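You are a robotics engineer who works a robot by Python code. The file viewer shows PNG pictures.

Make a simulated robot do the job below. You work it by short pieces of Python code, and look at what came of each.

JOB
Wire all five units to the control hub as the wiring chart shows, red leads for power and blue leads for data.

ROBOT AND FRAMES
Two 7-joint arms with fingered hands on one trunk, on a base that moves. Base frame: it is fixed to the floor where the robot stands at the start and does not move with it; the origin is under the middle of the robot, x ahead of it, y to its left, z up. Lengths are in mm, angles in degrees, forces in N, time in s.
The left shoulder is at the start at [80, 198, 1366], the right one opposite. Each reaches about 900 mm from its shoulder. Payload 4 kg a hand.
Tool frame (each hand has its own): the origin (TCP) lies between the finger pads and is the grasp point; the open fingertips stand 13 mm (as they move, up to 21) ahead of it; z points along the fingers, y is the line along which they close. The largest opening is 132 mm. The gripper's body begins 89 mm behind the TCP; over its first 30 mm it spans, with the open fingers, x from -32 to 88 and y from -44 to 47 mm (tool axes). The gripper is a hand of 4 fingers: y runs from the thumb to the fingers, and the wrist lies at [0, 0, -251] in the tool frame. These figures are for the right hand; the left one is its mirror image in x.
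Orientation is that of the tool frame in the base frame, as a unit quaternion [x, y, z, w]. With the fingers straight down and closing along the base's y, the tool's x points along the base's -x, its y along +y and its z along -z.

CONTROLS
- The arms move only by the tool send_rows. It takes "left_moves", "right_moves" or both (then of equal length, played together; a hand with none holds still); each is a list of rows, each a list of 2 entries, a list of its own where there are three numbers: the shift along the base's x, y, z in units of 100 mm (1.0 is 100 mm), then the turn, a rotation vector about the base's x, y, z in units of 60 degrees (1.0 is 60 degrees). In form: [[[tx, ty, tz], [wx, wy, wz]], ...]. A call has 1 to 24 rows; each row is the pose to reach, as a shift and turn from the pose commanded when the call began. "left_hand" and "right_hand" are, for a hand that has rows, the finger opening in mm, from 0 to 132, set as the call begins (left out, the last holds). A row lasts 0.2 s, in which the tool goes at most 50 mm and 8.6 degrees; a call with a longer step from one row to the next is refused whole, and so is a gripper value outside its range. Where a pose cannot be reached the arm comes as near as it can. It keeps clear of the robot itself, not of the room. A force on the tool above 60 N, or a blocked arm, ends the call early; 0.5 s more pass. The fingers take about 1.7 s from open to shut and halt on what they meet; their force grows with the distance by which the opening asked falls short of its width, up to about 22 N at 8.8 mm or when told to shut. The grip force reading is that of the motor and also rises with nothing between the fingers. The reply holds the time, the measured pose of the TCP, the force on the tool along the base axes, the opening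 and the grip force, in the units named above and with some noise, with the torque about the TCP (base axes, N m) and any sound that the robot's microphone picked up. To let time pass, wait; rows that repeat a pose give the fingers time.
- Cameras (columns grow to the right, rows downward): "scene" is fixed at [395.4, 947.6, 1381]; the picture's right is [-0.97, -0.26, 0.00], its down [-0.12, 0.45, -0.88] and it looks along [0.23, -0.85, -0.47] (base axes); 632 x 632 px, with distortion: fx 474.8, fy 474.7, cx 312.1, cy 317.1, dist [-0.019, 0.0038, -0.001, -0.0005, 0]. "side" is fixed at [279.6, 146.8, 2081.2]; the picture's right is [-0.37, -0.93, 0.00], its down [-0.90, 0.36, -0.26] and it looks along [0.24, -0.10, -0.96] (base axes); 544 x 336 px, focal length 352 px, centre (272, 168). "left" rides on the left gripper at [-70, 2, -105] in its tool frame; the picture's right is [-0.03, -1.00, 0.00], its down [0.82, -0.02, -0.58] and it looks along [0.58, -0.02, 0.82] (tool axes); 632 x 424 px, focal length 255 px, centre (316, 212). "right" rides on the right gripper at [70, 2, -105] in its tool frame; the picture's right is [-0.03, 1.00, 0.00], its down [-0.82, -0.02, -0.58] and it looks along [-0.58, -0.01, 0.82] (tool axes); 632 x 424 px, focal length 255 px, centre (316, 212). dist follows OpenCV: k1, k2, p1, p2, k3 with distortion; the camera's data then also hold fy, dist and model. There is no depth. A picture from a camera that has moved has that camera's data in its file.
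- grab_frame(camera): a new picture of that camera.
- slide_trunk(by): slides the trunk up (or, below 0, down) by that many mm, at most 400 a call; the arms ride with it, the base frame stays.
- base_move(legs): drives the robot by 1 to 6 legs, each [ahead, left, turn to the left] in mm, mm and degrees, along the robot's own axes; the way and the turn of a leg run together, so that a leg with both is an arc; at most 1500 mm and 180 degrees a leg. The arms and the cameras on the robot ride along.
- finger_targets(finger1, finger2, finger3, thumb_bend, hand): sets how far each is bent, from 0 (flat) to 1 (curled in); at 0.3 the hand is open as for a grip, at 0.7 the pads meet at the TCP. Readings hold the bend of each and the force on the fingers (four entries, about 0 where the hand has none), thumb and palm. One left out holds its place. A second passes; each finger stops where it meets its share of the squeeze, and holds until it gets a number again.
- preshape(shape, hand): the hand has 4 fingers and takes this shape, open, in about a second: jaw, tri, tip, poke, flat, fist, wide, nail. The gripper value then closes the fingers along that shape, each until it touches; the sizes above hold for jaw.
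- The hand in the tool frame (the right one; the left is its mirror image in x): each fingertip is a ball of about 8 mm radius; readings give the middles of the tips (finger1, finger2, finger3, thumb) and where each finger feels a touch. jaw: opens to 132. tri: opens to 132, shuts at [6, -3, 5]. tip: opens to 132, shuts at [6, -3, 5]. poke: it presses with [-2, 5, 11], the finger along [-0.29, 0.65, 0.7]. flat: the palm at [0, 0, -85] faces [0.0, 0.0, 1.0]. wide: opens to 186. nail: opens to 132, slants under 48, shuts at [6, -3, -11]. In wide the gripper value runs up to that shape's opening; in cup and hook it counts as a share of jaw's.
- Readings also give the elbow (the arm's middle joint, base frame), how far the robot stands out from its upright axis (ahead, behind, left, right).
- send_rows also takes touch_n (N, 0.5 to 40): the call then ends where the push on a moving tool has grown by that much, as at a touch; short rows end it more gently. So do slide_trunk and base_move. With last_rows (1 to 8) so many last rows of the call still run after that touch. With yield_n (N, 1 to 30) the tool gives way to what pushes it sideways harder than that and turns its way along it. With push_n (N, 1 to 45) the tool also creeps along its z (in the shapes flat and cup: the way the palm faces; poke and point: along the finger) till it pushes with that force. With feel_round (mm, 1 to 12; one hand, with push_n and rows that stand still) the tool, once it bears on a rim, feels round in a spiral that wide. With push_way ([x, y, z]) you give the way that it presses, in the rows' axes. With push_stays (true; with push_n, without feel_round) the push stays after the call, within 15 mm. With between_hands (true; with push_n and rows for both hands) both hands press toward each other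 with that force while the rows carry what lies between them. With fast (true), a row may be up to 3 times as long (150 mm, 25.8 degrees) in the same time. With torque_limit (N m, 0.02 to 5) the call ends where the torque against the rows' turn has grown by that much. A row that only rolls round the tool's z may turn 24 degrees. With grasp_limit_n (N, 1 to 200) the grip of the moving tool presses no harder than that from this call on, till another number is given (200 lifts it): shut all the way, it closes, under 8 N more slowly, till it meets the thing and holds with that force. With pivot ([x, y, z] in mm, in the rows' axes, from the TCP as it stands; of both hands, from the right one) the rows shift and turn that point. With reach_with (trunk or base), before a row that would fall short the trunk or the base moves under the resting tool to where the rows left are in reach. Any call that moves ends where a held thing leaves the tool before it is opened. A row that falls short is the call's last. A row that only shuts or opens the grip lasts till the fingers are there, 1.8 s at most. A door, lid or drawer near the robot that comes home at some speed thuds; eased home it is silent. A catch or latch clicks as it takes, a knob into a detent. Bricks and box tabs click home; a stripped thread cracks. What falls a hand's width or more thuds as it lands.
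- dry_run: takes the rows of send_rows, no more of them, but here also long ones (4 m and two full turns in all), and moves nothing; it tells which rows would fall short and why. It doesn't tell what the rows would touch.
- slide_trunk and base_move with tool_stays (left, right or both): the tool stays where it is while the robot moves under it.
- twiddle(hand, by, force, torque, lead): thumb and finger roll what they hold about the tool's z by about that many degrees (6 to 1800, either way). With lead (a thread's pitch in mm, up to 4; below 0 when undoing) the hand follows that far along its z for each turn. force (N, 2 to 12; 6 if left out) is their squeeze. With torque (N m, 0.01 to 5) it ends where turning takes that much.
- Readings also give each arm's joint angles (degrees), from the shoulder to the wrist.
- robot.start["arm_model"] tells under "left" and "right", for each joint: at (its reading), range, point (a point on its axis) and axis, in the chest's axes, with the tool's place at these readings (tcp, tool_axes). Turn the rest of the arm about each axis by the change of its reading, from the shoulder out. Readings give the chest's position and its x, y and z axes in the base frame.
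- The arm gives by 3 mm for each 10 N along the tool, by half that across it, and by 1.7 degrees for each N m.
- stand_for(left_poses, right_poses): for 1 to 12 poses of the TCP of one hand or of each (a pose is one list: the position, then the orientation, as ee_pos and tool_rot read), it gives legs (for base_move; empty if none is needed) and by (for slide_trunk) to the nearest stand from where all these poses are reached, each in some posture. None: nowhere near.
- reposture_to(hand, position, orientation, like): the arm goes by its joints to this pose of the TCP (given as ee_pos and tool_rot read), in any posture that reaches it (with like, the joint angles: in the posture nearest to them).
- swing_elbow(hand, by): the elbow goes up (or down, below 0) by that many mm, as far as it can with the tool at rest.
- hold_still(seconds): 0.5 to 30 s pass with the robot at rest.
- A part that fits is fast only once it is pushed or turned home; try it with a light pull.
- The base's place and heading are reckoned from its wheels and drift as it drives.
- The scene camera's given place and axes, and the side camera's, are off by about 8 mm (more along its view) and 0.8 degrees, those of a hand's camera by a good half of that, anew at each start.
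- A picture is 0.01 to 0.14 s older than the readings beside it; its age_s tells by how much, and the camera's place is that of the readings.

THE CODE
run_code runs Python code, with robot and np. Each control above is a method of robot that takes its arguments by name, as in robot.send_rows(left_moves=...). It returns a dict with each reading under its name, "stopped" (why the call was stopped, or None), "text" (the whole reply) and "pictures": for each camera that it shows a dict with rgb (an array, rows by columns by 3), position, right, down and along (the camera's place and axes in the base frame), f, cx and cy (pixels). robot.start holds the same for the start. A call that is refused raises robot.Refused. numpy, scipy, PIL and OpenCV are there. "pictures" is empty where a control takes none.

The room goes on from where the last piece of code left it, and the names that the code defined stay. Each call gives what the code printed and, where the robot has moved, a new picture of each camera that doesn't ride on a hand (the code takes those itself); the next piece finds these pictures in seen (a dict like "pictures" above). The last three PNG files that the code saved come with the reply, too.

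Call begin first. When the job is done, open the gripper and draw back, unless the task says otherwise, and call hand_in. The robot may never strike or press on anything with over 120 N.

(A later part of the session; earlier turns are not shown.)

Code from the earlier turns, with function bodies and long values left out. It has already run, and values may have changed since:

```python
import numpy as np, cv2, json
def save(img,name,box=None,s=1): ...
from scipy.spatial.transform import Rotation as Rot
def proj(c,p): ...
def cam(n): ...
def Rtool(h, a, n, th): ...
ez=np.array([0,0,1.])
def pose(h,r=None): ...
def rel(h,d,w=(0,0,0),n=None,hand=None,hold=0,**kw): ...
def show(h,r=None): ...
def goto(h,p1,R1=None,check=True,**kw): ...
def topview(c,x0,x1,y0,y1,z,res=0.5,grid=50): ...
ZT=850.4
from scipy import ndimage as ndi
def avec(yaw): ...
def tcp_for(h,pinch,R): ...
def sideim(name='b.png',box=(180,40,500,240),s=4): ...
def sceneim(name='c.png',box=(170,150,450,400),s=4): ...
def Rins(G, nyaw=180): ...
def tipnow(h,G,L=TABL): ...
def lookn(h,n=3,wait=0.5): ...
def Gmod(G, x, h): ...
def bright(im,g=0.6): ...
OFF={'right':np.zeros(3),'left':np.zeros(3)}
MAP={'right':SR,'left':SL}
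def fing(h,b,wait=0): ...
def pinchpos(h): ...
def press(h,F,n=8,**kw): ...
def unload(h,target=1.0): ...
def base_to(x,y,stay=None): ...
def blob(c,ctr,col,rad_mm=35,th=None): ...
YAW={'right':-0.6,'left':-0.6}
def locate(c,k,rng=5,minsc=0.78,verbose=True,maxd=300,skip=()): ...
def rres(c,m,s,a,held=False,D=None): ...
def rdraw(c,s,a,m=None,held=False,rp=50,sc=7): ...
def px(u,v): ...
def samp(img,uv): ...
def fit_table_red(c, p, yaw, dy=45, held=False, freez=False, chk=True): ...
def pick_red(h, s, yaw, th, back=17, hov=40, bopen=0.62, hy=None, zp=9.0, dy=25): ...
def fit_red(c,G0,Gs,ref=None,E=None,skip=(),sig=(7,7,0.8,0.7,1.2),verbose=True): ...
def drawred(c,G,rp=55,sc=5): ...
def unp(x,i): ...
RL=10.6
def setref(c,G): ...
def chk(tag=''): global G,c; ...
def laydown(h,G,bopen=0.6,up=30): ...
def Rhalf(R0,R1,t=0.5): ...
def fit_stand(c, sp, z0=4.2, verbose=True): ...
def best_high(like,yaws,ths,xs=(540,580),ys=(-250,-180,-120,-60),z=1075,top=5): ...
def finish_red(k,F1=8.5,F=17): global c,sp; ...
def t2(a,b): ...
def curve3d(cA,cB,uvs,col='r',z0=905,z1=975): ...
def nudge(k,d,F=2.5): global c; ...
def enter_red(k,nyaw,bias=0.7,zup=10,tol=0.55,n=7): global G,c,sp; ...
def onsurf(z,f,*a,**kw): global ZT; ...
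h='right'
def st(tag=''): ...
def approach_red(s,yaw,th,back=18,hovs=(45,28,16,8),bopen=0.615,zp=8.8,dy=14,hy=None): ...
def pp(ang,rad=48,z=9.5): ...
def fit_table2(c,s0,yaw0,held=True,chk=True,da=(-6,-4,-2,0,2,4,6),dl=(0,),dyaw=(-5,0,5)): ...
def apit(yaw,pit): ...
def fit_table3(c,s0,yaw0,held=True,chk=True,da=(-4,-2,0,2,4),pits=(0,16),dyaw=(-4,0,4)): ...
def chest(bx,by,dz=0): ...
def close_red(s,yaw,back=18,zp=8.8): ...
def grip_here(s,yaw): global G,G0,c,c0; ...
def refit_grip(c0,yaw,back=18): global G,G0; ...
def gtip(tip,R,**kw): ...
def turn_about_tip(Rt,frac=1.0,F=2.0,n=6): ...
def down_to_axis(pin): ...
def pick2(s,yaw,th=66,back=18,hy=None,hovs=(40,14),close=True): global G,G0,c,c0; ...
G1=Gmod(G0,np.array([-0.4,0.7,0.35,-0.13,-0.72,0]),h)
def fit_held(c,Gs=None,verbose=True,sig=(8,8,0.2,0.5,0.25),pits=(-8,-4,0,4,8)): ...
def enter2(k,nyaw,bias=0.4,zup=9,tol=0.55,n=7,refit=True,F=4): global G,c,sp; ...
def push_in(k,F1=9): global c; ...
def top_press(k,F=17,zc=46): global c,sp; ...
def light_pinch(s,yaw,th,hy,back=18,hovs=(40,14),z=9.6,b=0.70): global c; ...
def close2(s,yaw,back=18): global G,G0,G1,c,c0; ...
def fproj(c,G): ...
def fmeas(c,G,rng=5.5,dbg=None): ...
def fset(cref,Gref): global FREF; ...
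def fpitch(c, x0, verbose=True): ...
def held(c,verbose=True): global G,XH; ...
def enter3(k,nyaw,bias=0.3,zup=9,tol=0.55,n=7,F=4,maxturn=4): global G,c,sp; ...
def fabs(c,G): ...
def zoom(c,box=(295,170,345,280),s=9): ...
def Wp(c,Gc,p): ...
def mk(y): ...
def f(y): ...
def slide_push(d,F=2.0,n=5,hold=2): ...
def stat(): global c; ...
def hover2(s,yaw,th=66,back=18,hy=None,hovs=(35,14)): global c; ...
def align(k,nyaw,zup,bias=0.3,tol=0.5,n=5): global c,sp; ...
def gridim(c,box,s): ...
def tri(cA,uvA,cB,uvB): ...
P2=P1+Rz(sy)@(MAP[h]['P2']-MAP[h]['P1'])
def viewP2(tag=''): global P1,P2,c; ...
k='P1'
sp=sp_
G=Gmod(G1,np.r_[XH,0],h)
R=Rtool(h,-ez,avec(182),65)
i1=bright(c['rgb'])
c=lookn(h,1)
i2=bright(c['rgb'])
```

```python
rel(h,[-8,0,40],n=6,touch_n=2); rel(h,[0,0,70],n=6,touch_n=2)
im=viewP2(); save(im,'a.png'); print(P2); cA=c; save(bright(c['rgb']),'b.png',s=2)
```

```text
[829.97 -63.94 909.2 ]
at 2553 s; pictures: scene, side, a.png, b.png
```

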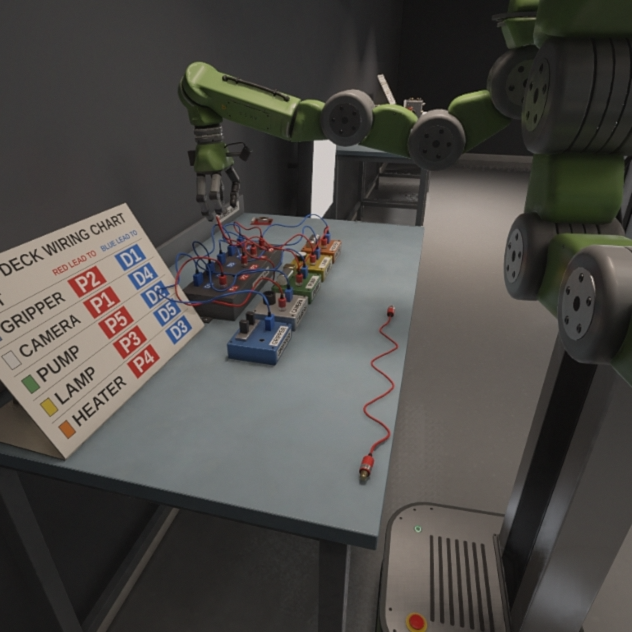

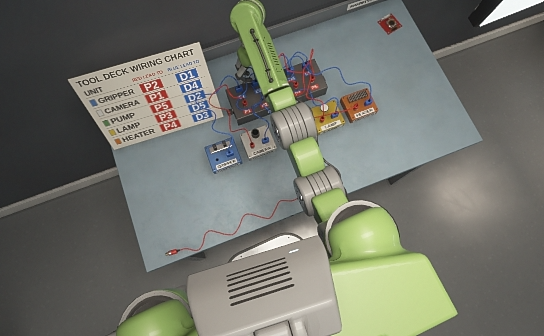

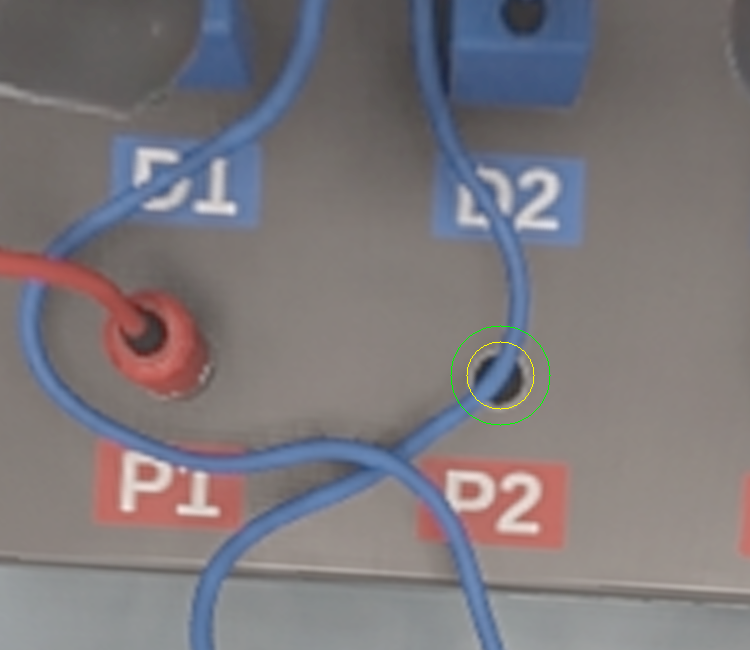

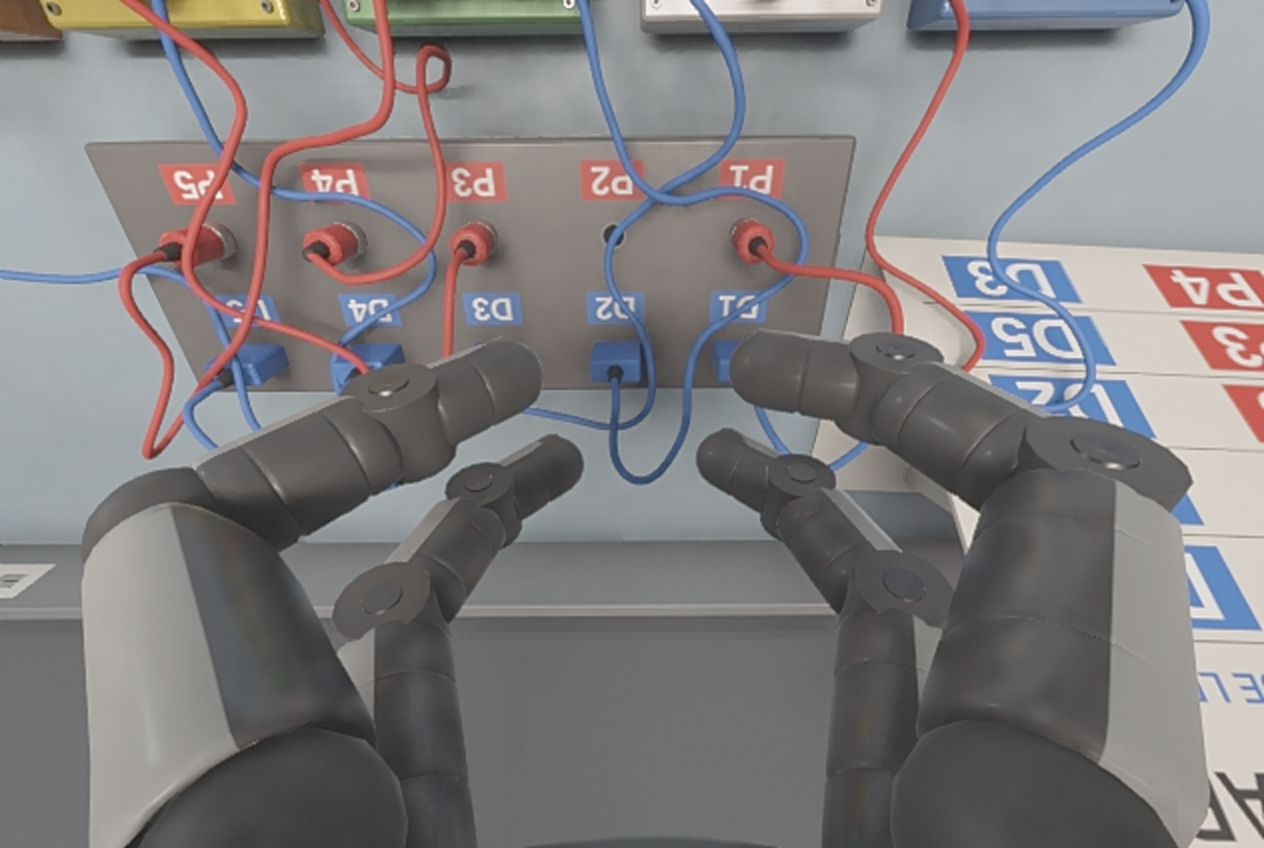

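```python
R=Rtool(h,avec(178),ez,-8); goto(h,tcp_for(h,[780,-40,1090],R),R)
base_to(40,300); show(h)
R=Rtool(h,avec(150),ez,-5); goto(h,tcp_for(h,[575,130,1020],R),R)
base_to(-30,430); print(pinchpos(h))
R=Rtool(h,avec(115),ez,25); goto(h,tcp_for(h,[465,330,990],R),R)
R=Rtool(h,avec(92),ez,45); goto(h,tcp_for(h,[452,405,950],R),R); c=lookn(h,2); show(h)
save(bright(topview(c,380,560,300,500,ZT+5,res=0.25,grid=20)),'a.png'); save(bright(c['rgb']),'b.png',s=1.5)
```

```text
base [39.2, 295.6, -0.5] None ['stops so far: 1']
right [624.7, 93.1, 1094.8] F [0.0, -0.2, -0.6] open 39.1 ff [0.0, 0.0, 0.0, 0.0, 0.1, 0.0] q [0.6, 7.3, 84.1, 29.4, 60.2, -148.0, -29.0] elb [309.0, 95.2, 1219.2] ['stops so far: 1']
base [-32.4, 432.4, -0.6] None ['stops so far: 1']
[ 504.59  261.51 1019.24]
right [452.4, 412.5, 966.2] F [-0.1, 0.5, 0.6] open 39.1 ff [0.1, 0.0, 0.1, 0.0, 0.0, 0.0] q [-0.9, -24.7, 93.6, 26.3, 84.0, -116.1, 41.1] elb [151.4, 234.2, 1150.5] ['stops so far: 1']
at 2564 s; pictures: scene, side, a.png, b.png
```

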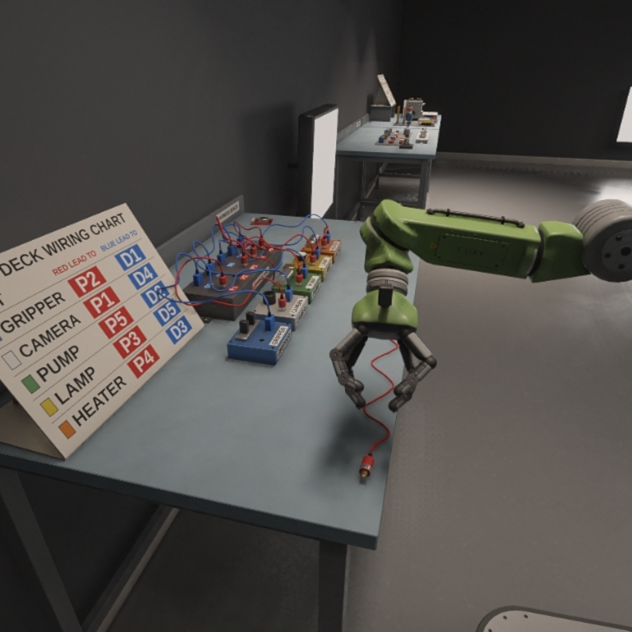

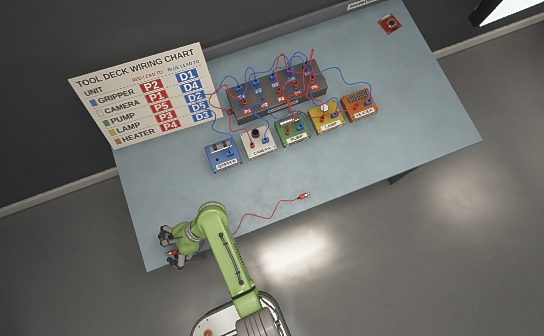

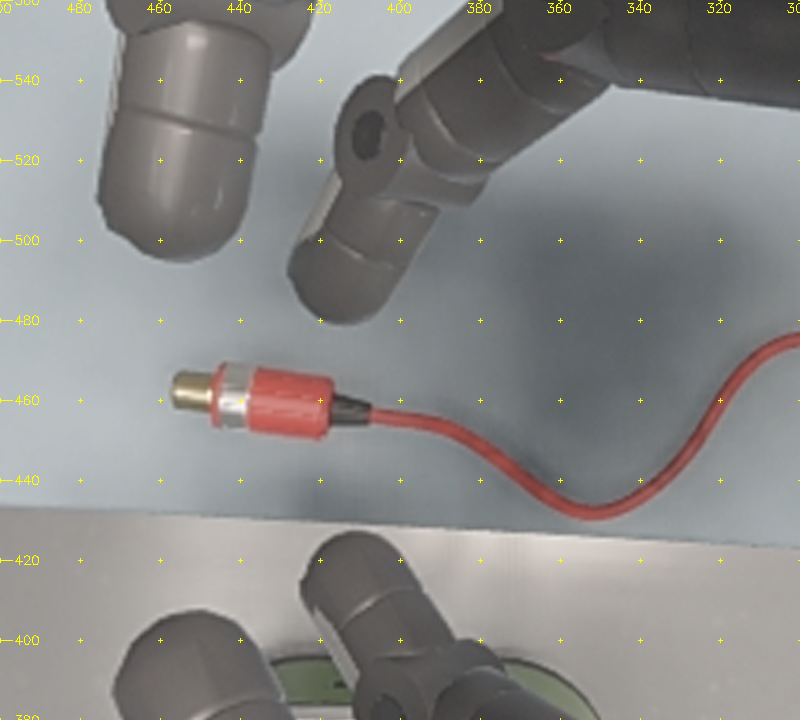

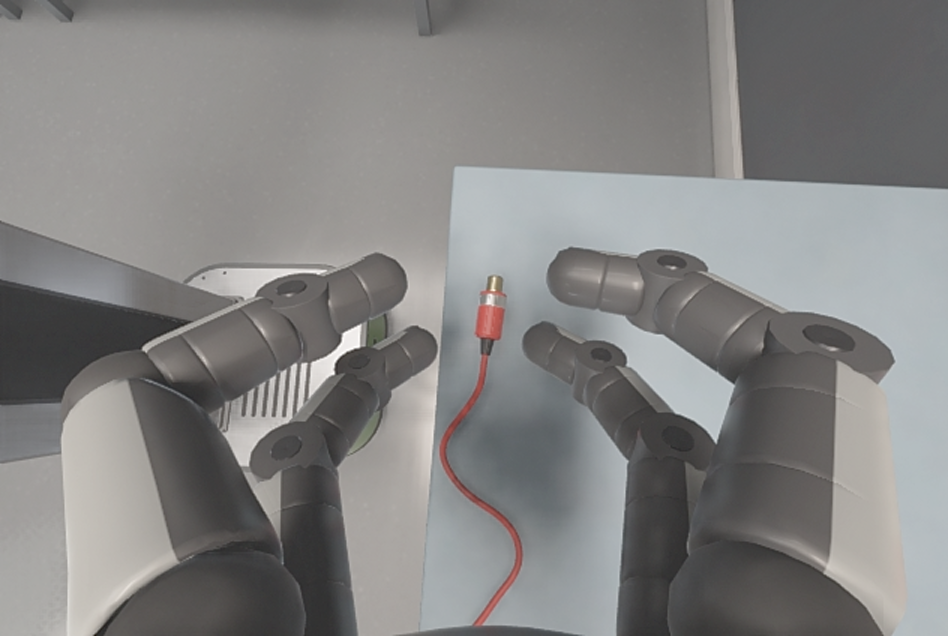

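```python
s,yaw,im=fit_table_red(c,[460,431],83,dy=15,chk=False)
R=Rtool(h,avec(yaw),ez,66); goto(h,tcp_for(h,np.r_[(s-18*avec(yaw))[:2],ZT+65],R),R); c=lookn(h,2); s,yaw,pit,im=fit_table3(c,s,yaw,da=(-4,-2,0,2,4))
s,yaw=hover2(s,yaw); close2(s,yaw,18); fset(c,G1); XH=np.zeros(5); show(h)
```

```text
red [461.36 444.64 858.4 ] yaw 82.1 med 0.16 bad 1
red [462.  445.1 858.4] yaw 82.5 pitch 0 score 0.2 bad 0
red [462.7 446.6 858.4] yaw 82.4 pitch 0 score 0.15 bad 0
red [461.9 446.4 858.4] yaw 82.5 pitch 0 score 0.23 bad 1
STOPPED stopped in row 3 (right hand): the force on the tool changed by as much as was asked; the commanded pose now lies on the row's line, as far along as the tool got
pinch height 8.0 ff [0.0, 0.0] off [-1.54  2.17]
red [462.1 446.5 858.4] yaw 82.5 pitch 0 score 0.23 bad 0
err [-1.64  1.98  0.04]
grip [6.7, 6.8] [[-18.3, 13.8, 3.6], [-17.6, -14.1, 5.1]] [-0.17, -0.05, -0.08]
red [460.7 445.6 858.4] yaw 82.2 pitch 0 score 0.29 bad 1
pinch in plug frame [-15.75   0.63   0.25]
held: pitch,yaw,ax,lat,nrm [-0.29  0.36  0.47 -0.1  -0.87] res [ 0.  -0.1 -1.3 -0.1  0.   0.1  0.  -1.   0.1  0.1  0.2 -0.  -0.2 -0.1]
     [460. 429. 871.] [[-18.3, 13.8, 3.6], [-17.6, -14.1, 5.1]] [6.8, 6.7] [-0.34, 0.2, -0.21]
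held: pitch,yaw,ax,lat,nrm [ 0.43  0.26  0.54 -0.07 -0.94] res [ 0.  -0.1 -1.  -0.1 -0.   0.2  0.  -0.9  0.1  0.2  0.1  0.1 -0.3 -0.1]
     [458. 430. 892.] [[-18.3, 13.8, 3.6], [-17.6, -14.1, 5.1]] [6.8, 6.9] [-0.03, 0.17, -0.37]
ref {'tip': array([0.11, 0.04]), 'g2': array([-2.07,  0.13]), 'bb': array([-1.29,  0.13]), 'bt': array([3.22, 0.1 ])}
right [458.7, 432.5, 910.0] F [0.0, 0.7, 0.2] open 39.5 ff [0.0, 6.8, 6.9, 0.1, 0.1, 0.0] q [3.7, -24.6, 77.1, 26.8, 97.2, -99.5, 21.9] elb [134.1, 225.5, 1107.6] ['stops so far: 1']
at 2583 s; pictures: scene, side, a.png
```

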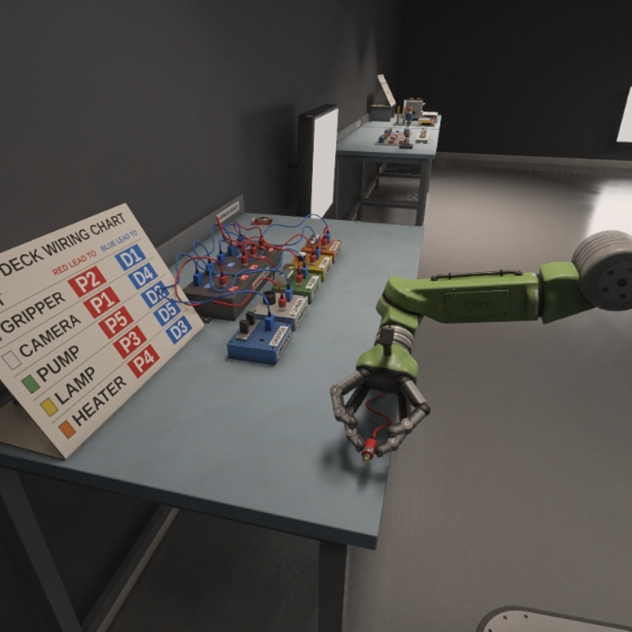

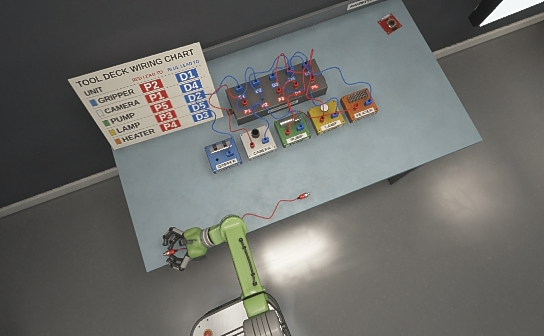

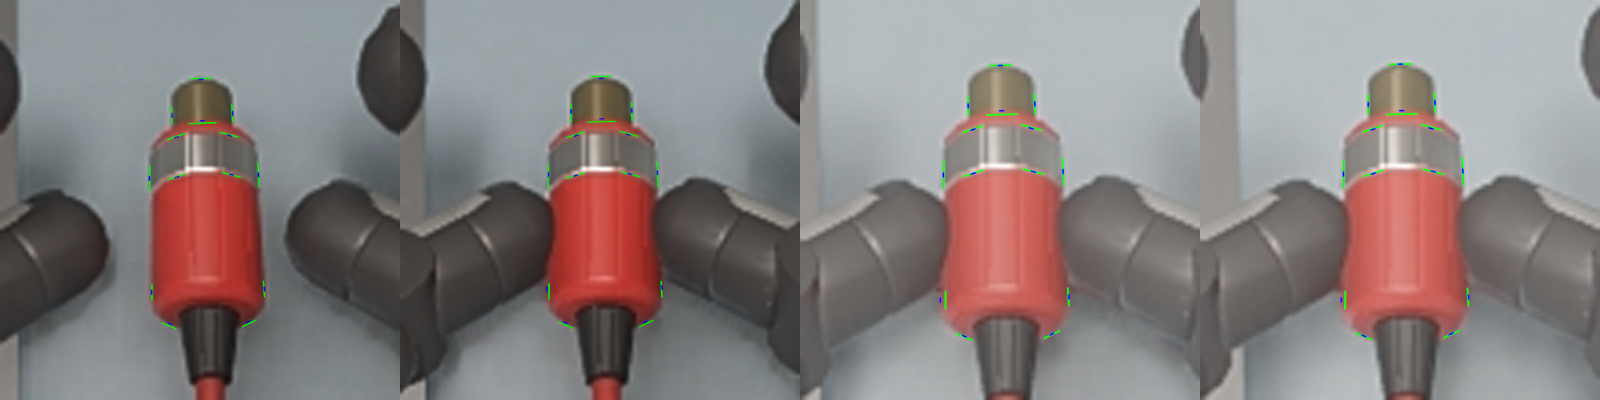

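```python
k='gripP'
rel(h,[20,10,5]); base_to(55,425); print(pinchpos(h)); sideim('a.png',(130,100,400,290),4)
Rn=Rins(G,148); R0=pose(h)[1]; dR=Rot.from_matrix(Rn@R0.T).as_rotvec(); Rm=Rot.from_rotvec(dR*0.5).as_matrix()@R0
gtip([590,400,925],Rm,step=15,astep=5)
gtip([615,320,945],Rn,step=15,astep=5,touch_n=3); c=lookn(h,2); held(c); show(h)
save(bright(c['rgb']),'b.png',s=1.5); sceneim('c.png',(200,200,440,490),3.5)
```

```text
base [61.6, 424.3, -0.7] None ['stops so far: 1']
[567.22 431.88 896.54]
tip [588.4 399.6 924.2] ff [0.0, 6.8, 6.8, 0.1] F [0.7, -0.3, 0.6] None
tip [614.9 320.3 945.4] ff [0.0, 6.7, 6.8, 0.2] F [-0.3, -0.4, -0.3] None
  pitch 3.2 ax -0.30 res [ 0.1 -0.3 -0.1  0.4] str [np.float32(0.032), np.float32(0.1), np.float32(0.166), np.float32(0.078)]
right [598.3, 329.8, 969.1] F [-0.6, -0.2, -0.8] open 39.1 ff [0.1, 6.8, 6.7, 0.0, 0.1, 0.0] q [-23.8, -20.7, 81.9, 49.3, 19.2, -117.2, 0.2] elb [233.8, 265.0, 1128.8] ['stops so far: 1']
at 2593 s; pictures: scene, side, a.png, b.png, c.png
```

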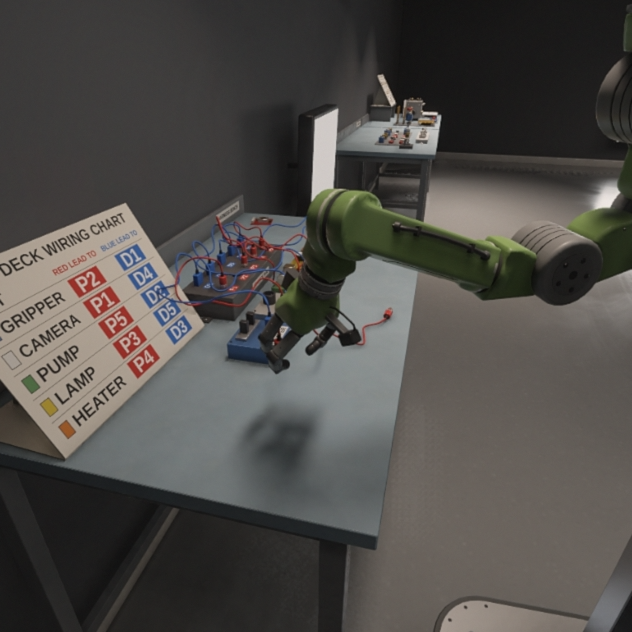

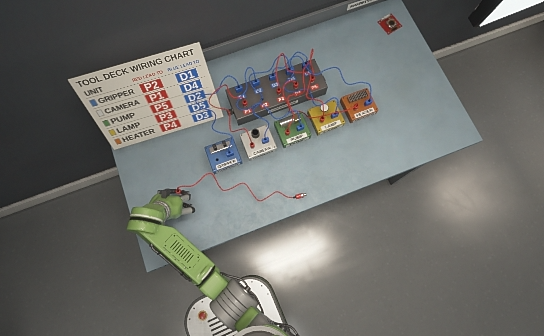

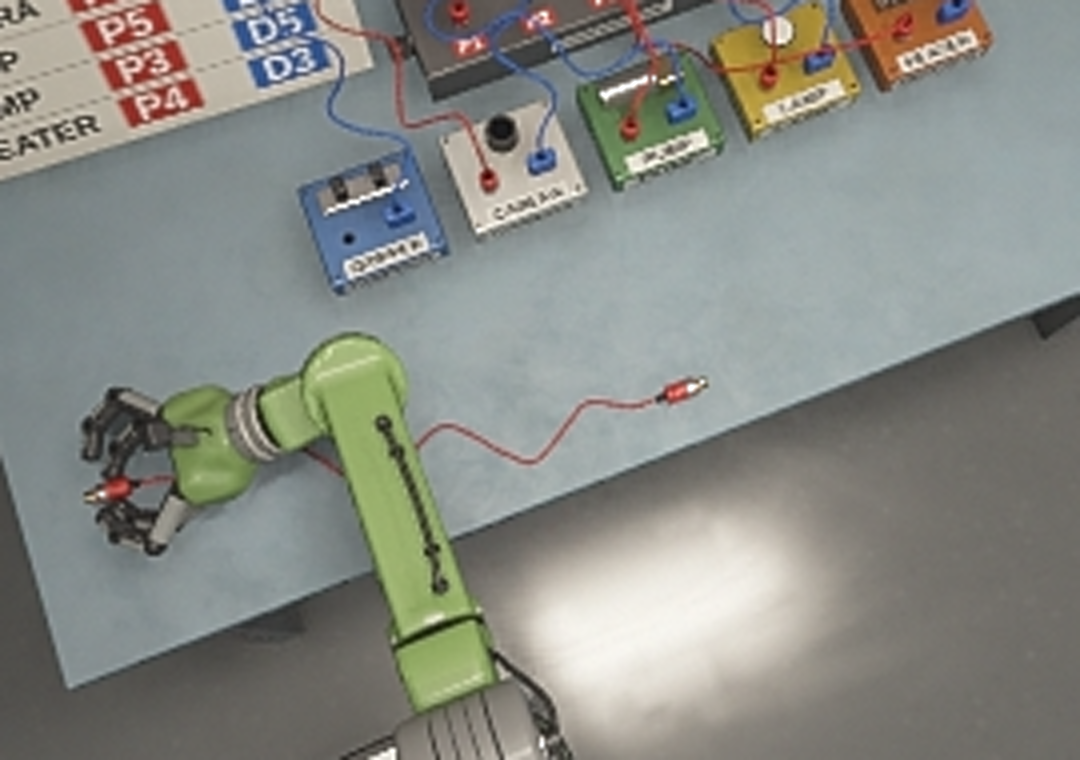

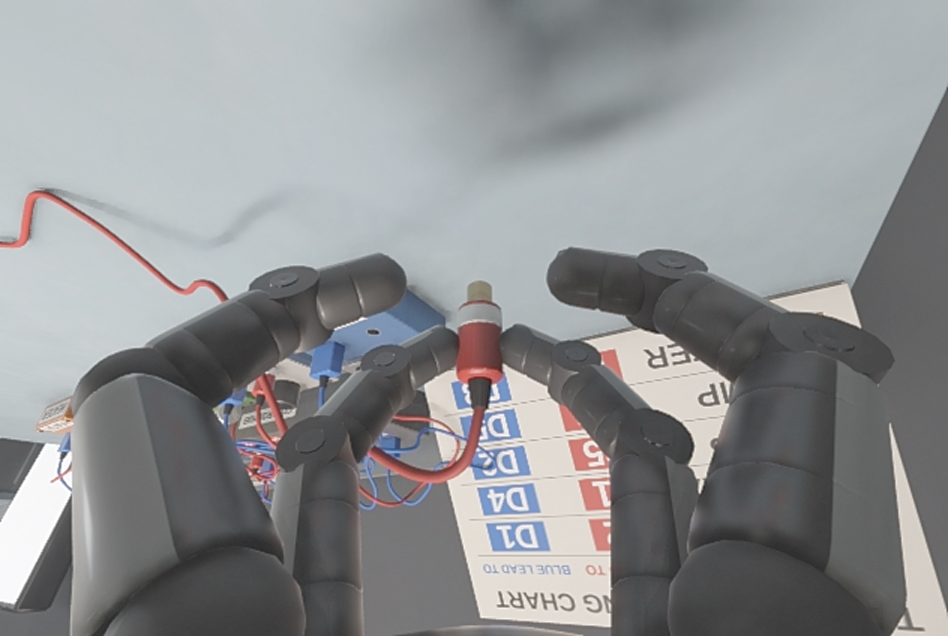

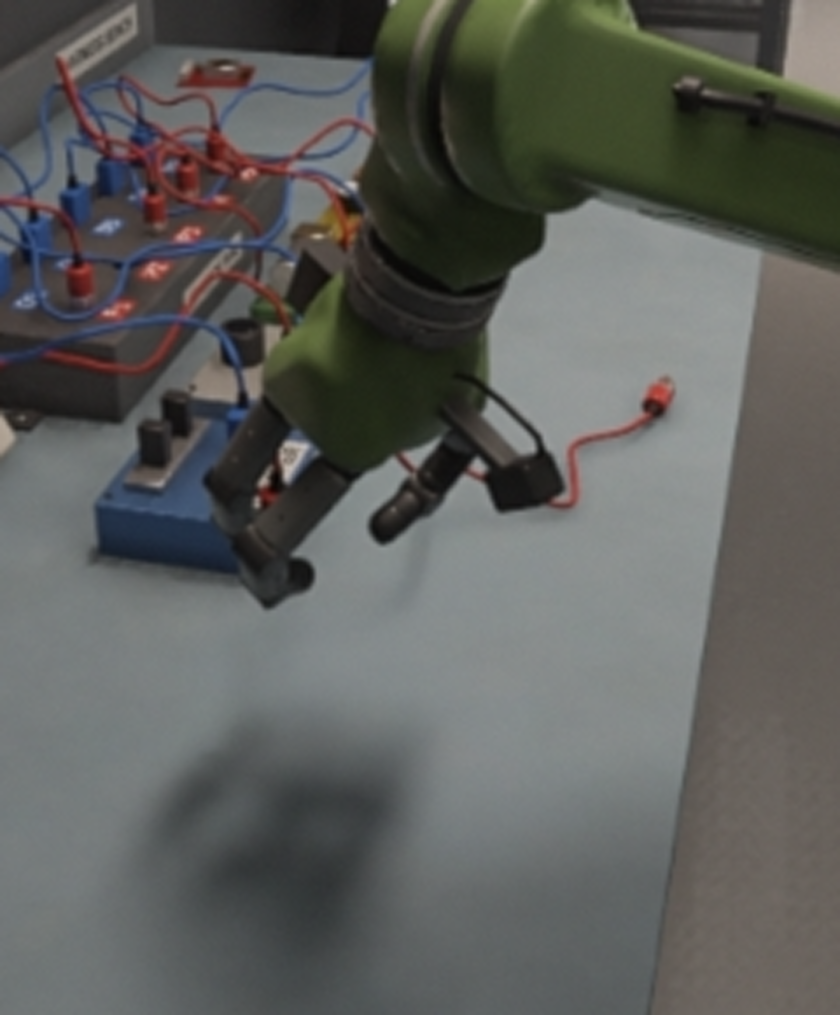

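```python
sp=MAP[h][k]+np.array([8,-24,0]); sp_,sy,ob=locate(c,k,rng=16); print(sp_)
ims=[]
for t in ([680,300,955],[690,255,955],[690,215,950]):
    gtip(t,Rn,step=12,touch_n=3); cs=cam('side'); ims.append(cv2.resize(cs['rgb'][110:230,190:350],None,fx=3.5,fy=3.5,interpolation=cv2.INTER_CUBIC))
    try:
        b=blob(cs,[465,-60,ZT+8],'r',rad_mm=60); 
    except Exception as ex: print(ex)
save(np.hstack(ims),'a.png'); c=lookn(h,2); save(bright(c['rgb']),'b.png',s=1.5)
```

```text
sock gripP off [  9.53 -32.19  -0.8   -3.16] gripP:0.90 res 0.1
[692.98 169.21 885.35]
tip [680.6 302.2 954. ] ff [0.0, 6.9, 6.8, 0.0] F [-1.1, -0.1, -0.3] None
tip [690.  253.  956.6] ff [0.0, 6.8, 6.8, 0.0] F [0.2, -0.4, -0.2] None
tip [688.6 214.8 949.6] ff [0.1, 6.8, 6.8, 0.1] F [-0.2, -0.2, -0.1] None
at 2602 s; pictures: scene, side, a.png, b.png
```

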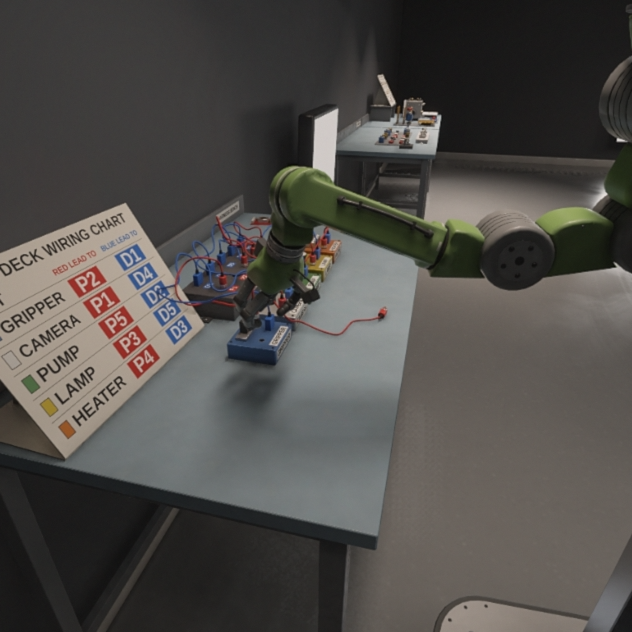

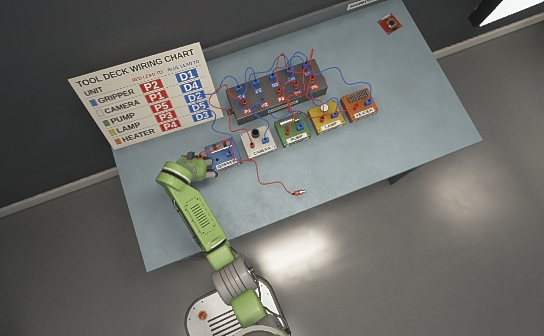

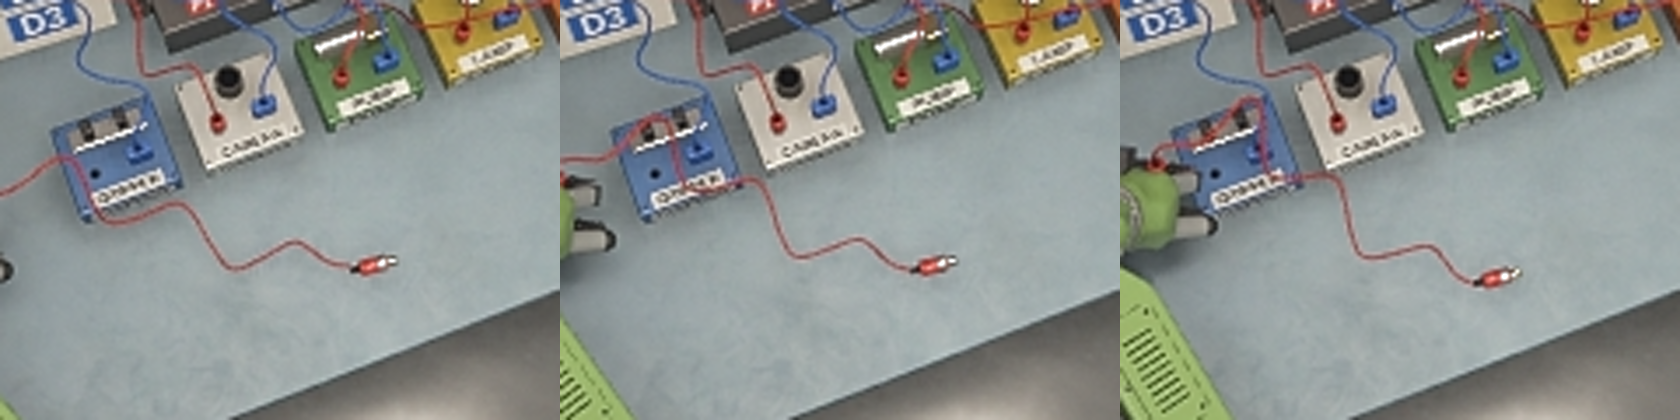

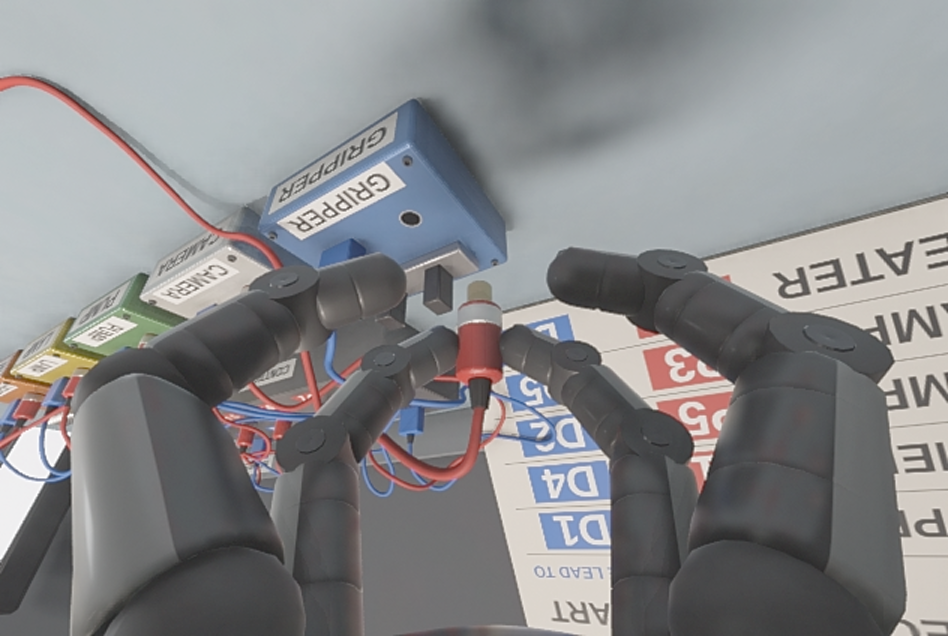

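```python
held(c); sp_,sy,ob=locate(c,k,rng=12); sp=sp_; OFF[h]=sp-MAP[h][k]; YAW[h]=sy
Rn=Rins(G,148); gtip(sp+[0,8,50],Rn,step=10,touch_n=3); c=lookn(h,2); x=fpitch(c,XH); sp_,sy,ob=locate(c,k,rng=8); sp=sp_; OFF[h]=sp-MAP[h][k]
gtip(sp+[0,0,22],Rn,step=8,touch_n=3); c=lookn(h,3); x=fpitch(c,XH); G_,x2=fit_held(c); sp_,sy,ob=locate(c,k,rng=6); sp=sp_; OFF[h]=sp-MAP[h][k]; print(XH)
save(bright(c['rgb']),'a.png',s=1.5); save(drawred(c,G,50,6),'b.png'); sideim('c.png',(180,100,360,230),6)
```

```text
pitch 4.0 ax -0.27 res [-0.   0.2 -0.2  0.1] str [np.float32(0.032), np.float32(0.112), np.float32(0.168), np.float32(0.083)]
sock gripP off [ -0.88 -36.2   -0.94  -3.16]  res None
tip [682.3 174.1 935.1] ff [0.1, 6.8, 6.7, 0.1] F [-0.3, 0.0, -0.5] None
  pitch 4.7 ax -0.28 res [-0.   0.1 -0.3  0.2] str [np.float32(0.018), np.float32(0.106), np.float32(0.172), np.float32(0.082)]
sock gripP off [ -0.88 -36.2   -0.94  -3.16]  res None
tip [684.2 165.1 906.6] ff [0.0, 6.8, 6.8, 0.1] F [0.1, 0.2, -0.9] None
  pitch 5.5 ax -0.22 res [-0.   0.1 -0.4  0.2] str [np.float32(0.063), np.float32(0.103), np.float32(0.17), np.float32(0.082)]
held [ 3.17 -1.08  0.04  0.39  0.13] score 0.46 [0.1 0.3 0.9 0.9 2.1 0.1 0.2 0.2 0.6 0.2 1.1 0.2 0.5 1.6]
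sock gripP off [ -0.88 -36.2   -0.94  -3.16]  res None
[ 3.97 -1.82 -0.27  0.38  0.  ]
at 2607 s; pictures: scene, side, a.png, b.png, c.png
```

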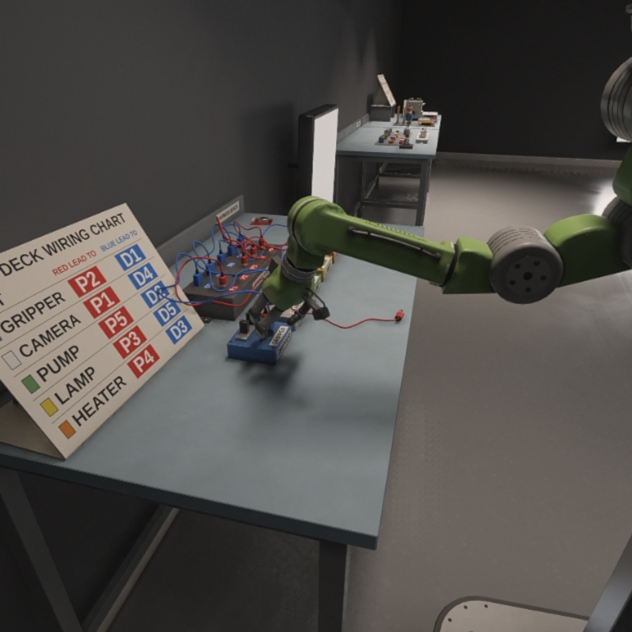

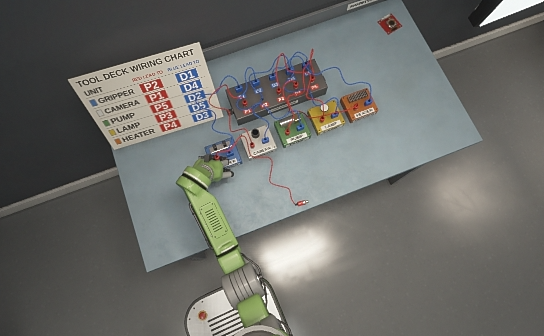

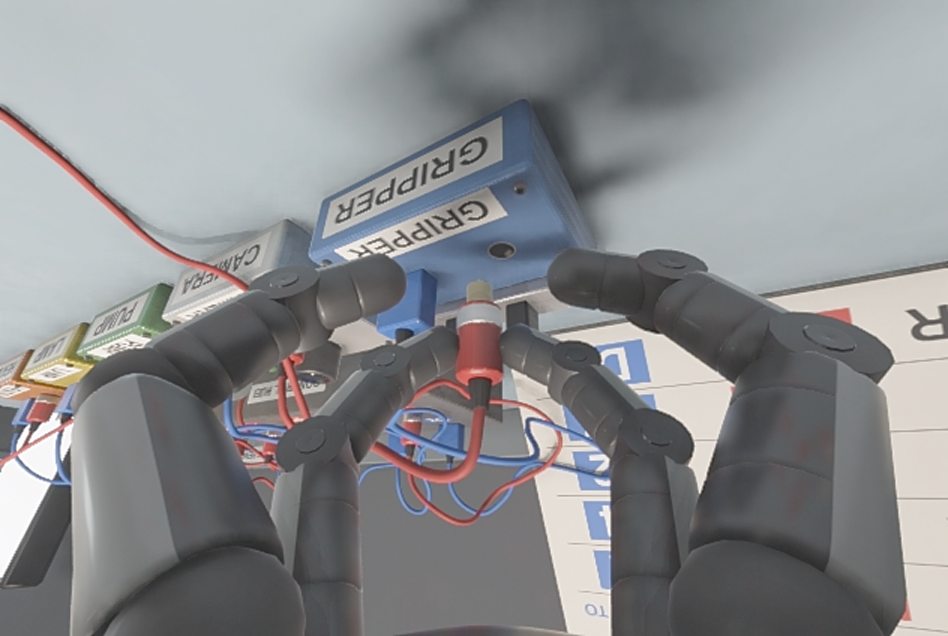

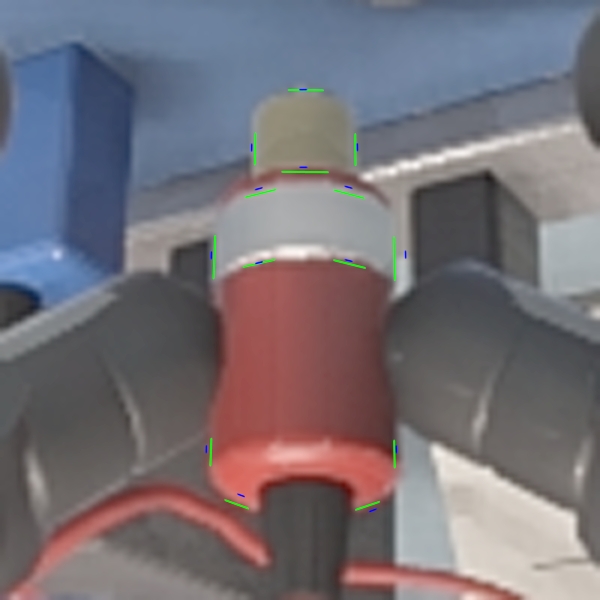

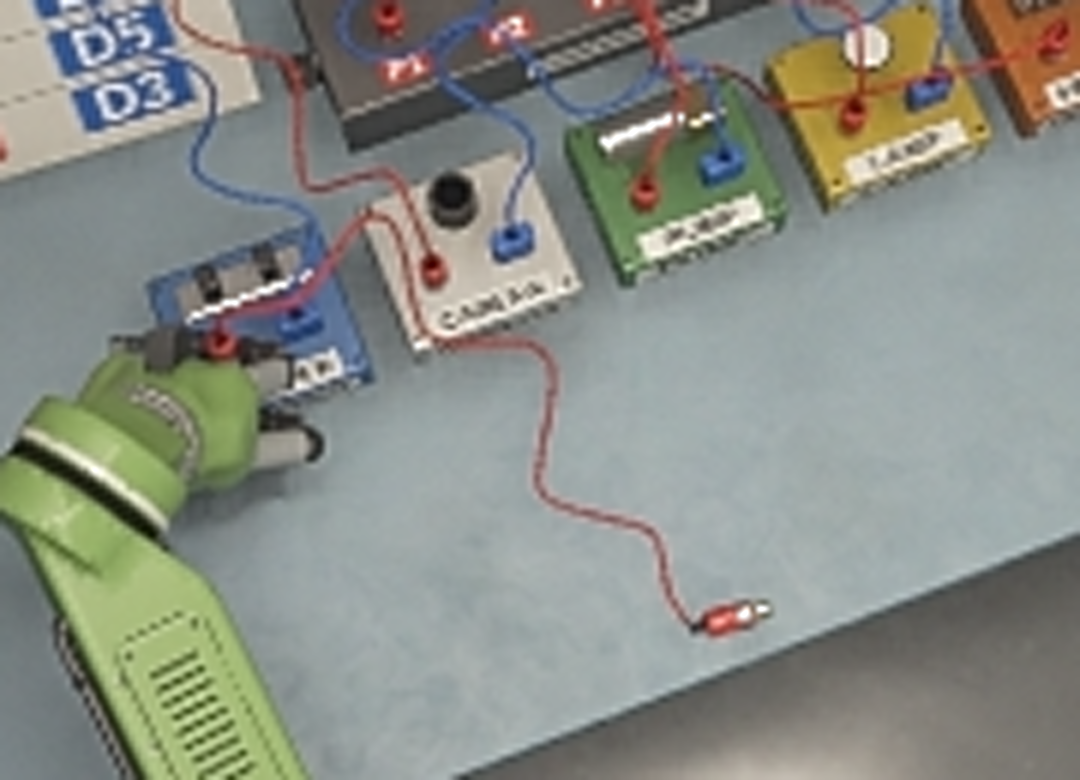

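```python
OFF[h]=np.array([9.5,-32.2,-0.5]); sp_,sy,ob=locate(c,k,rng=8,minsc=0.7); sp=sp_; OFF[h]=sp-MAP[h][k]; print(sp)
XH[0]=4.2; XH[1]=-1.5; G=Gmod(G1,np.r_[XH,0],h)
def freeend(box=(270,175,330,225)):
    acc=0
    for i in range(3): acc=acc+cam('side')['rgb'].astype(np.float32)
    return cv2.resize((acc/3).astype(np.uint8)[box[1]:box[3],box[0]:box[2]],None,fx=9,fy=9,interpolation=cv2.INTER_CUBIC)
f0=freeend()
Rn=Rins(G,148); gtip(sp+[0,0,18],Rn,step=5,touch_n=3); f1=freeend()
e=align(k,148,8,bias=0.7,tol=0.5,n=6); f2=freeend(); c=lookn(h,3); x=fpitch(c,XH); G_,x2=fit_held(c)
save(np.hstack([f0,f1,f2]),'a.png'); save(drawred(c,G,50,5),'b.png')
```

```text
sock gripP off [ 10.11 -31.45  -0.39  -2.9 ] gripP:0.75 P2:0.76 res 2.5
[693.56 169.95 885.76]
tip [691.7 170.1 905.5] ff [0.0, 6.8, 6.8, 0.1] F [0.3, -0.2, 0.3] None
  err [-1.2  0.7 19.7] ['gripP', 'P2']
  err [ 2.  -0.7  7.3] ['gripP']
  err [-1.1 -2.5  7.3] []
  err [1.2 1.3 6.7] ['gripP']
  err [-0.5  1.8  6. ] []
  err [ 0.6 -0.9  9. ] ['gripP']
  pitch 6.0 ax -0.18 res [-0.   0.1 -0.4  0.2] str [np.float32(0.053), np.float32(0.102), np.float32(0.172), np.float32(0.086)]
held [ 3.65 -1.64 -0.03  0.17  0.11] score 0.4 [0.2 1.1 1.5 0.6 0.2 0.  0.1 0.6 0.3 0.4 1.6 0.1 0.6 0.1]
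at 2615 s; pictures: scene, side, a.png, b.png
```

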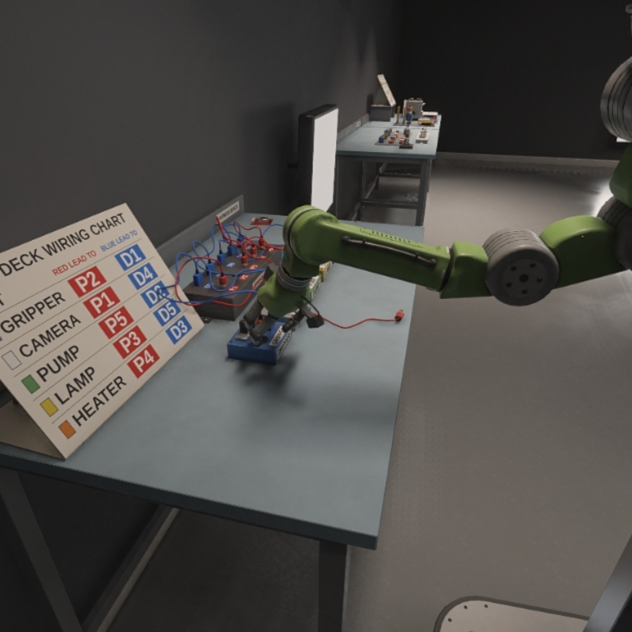

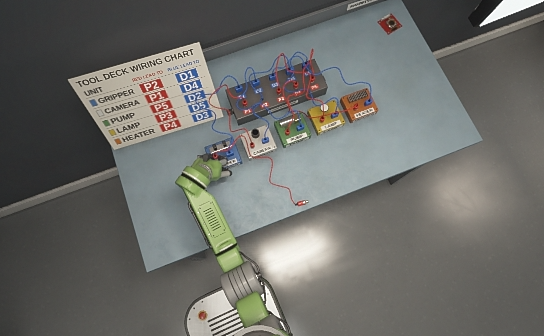

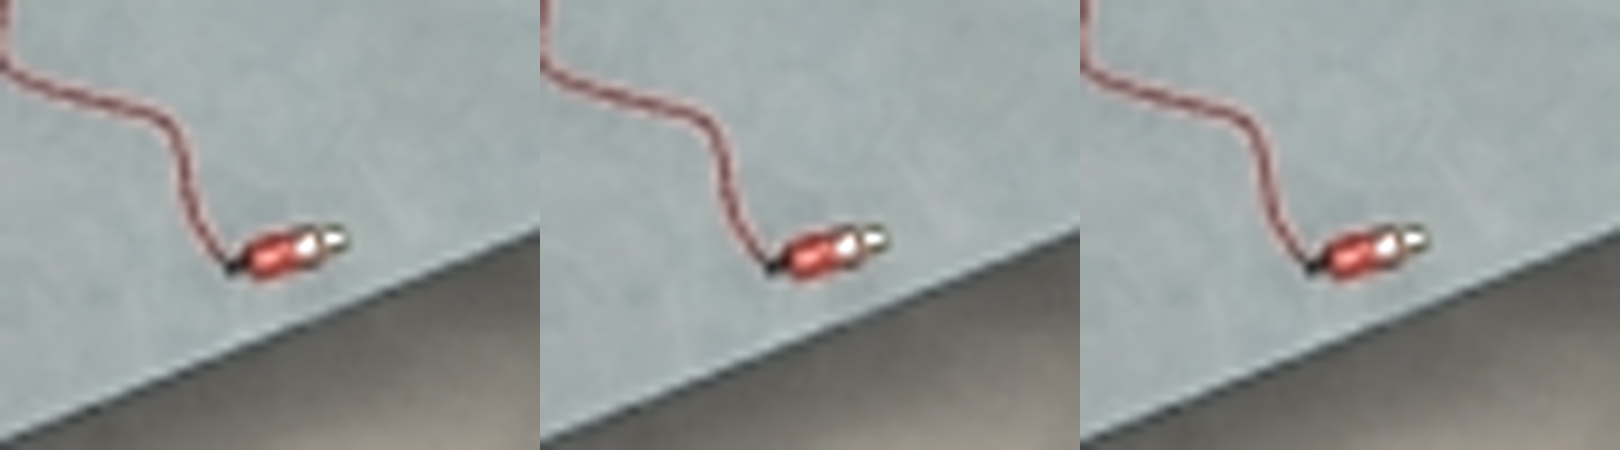

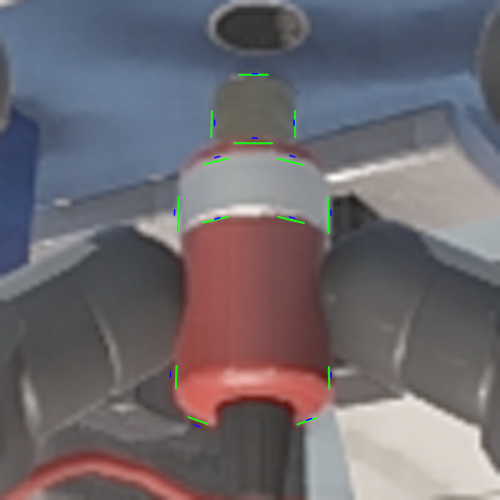

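```python
def ringfit(c,p0,rng=3.0,ang=(0,360),z=None):
    im=c.get('rgbf',c['rgb']).astype(np.float32); g=im.min(2); t=np.radians(np.linspace(ang[0],ang[1],48,endpoint=False)); U=np.c_[np.cos(t),np.sin(t),0*t]; p0=np.array(p0,float)
    if z is not None: p0[2]=z
    def sc(d):
        o=[]
        for r_ in (5.9,7.3,4.5):
            q=proj(c,p0+[d[0],d[1],0]+r_*U); o.append(ndi.map_coordinates(g,[q[:,1],q[:,0]],order=1))
        return np.mean(np.clip(o[0]-np.maximum(o[1],o[2]),-20,60))
    best=max(((sc((a,b)),a,b) for a in np.arange(-rng,rng+.01,.5) for b in np.arange(-rng,rng+.01,.5)))
    best=max(((sc((best[1]+a,best[2]+b)),best[1]+a,best[2]+b) for a in np.arange(-.5,.51,.1) for b in np.arange(-.5,.51,.1)))
    return p0+[best[1],best[2],0],best[0]
def align2(nyaw,zup,z,bias=0.7,tol=0.5,n=6,ang=(0,360)):
    global c,sp
    for it in range(n):
        c=lookn(h,2); sp,s_=ringfit(c,sp,ang=ang,z=z)
        e=tipnow(h,G,RL)-sp-bias*avec(nyaw); print('  err',e.round(1),sp.round(1),round(s_,1))
        if it==n-1 or (np.linalg.norm(e[:2])<tol and abs(e[2]-zup)<2): break
        d=-e+[0,0,zup]
        if np.linalg.norm(e[:2])<3: d[:2]*=0.7
        if abs(d[2])<1.5: d[2]=0
        rel(h,d,n=max(2,int(np.linalg.norm(d)/8)+1))
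    return e
e=align2(148,8,885.5); c.pop('m',None); save(drawred(c,G,50,5),'b.png')
```

```text
err [ 0.1 -0.7  9.2] [694.2 169.4 885.5] 23.1
  err [ 0.5 -0.3  8.3] [693.  169.  885.5] 22.3
  err [-0.5  0.3  8.7] [694.1 169.6 885.5] 17.5
  err [-0.5  0.3  8.8] [694.1 169.6 885.5] 16.8
  err [-0.8  0.4  9.3] [693.9 168.9 885.5] 21.0
  err [ 1.1 -0.3  9.1] [693.9 168.9 885.5] 24.0
at 2621 s; pictures: scene, side, b.png
```

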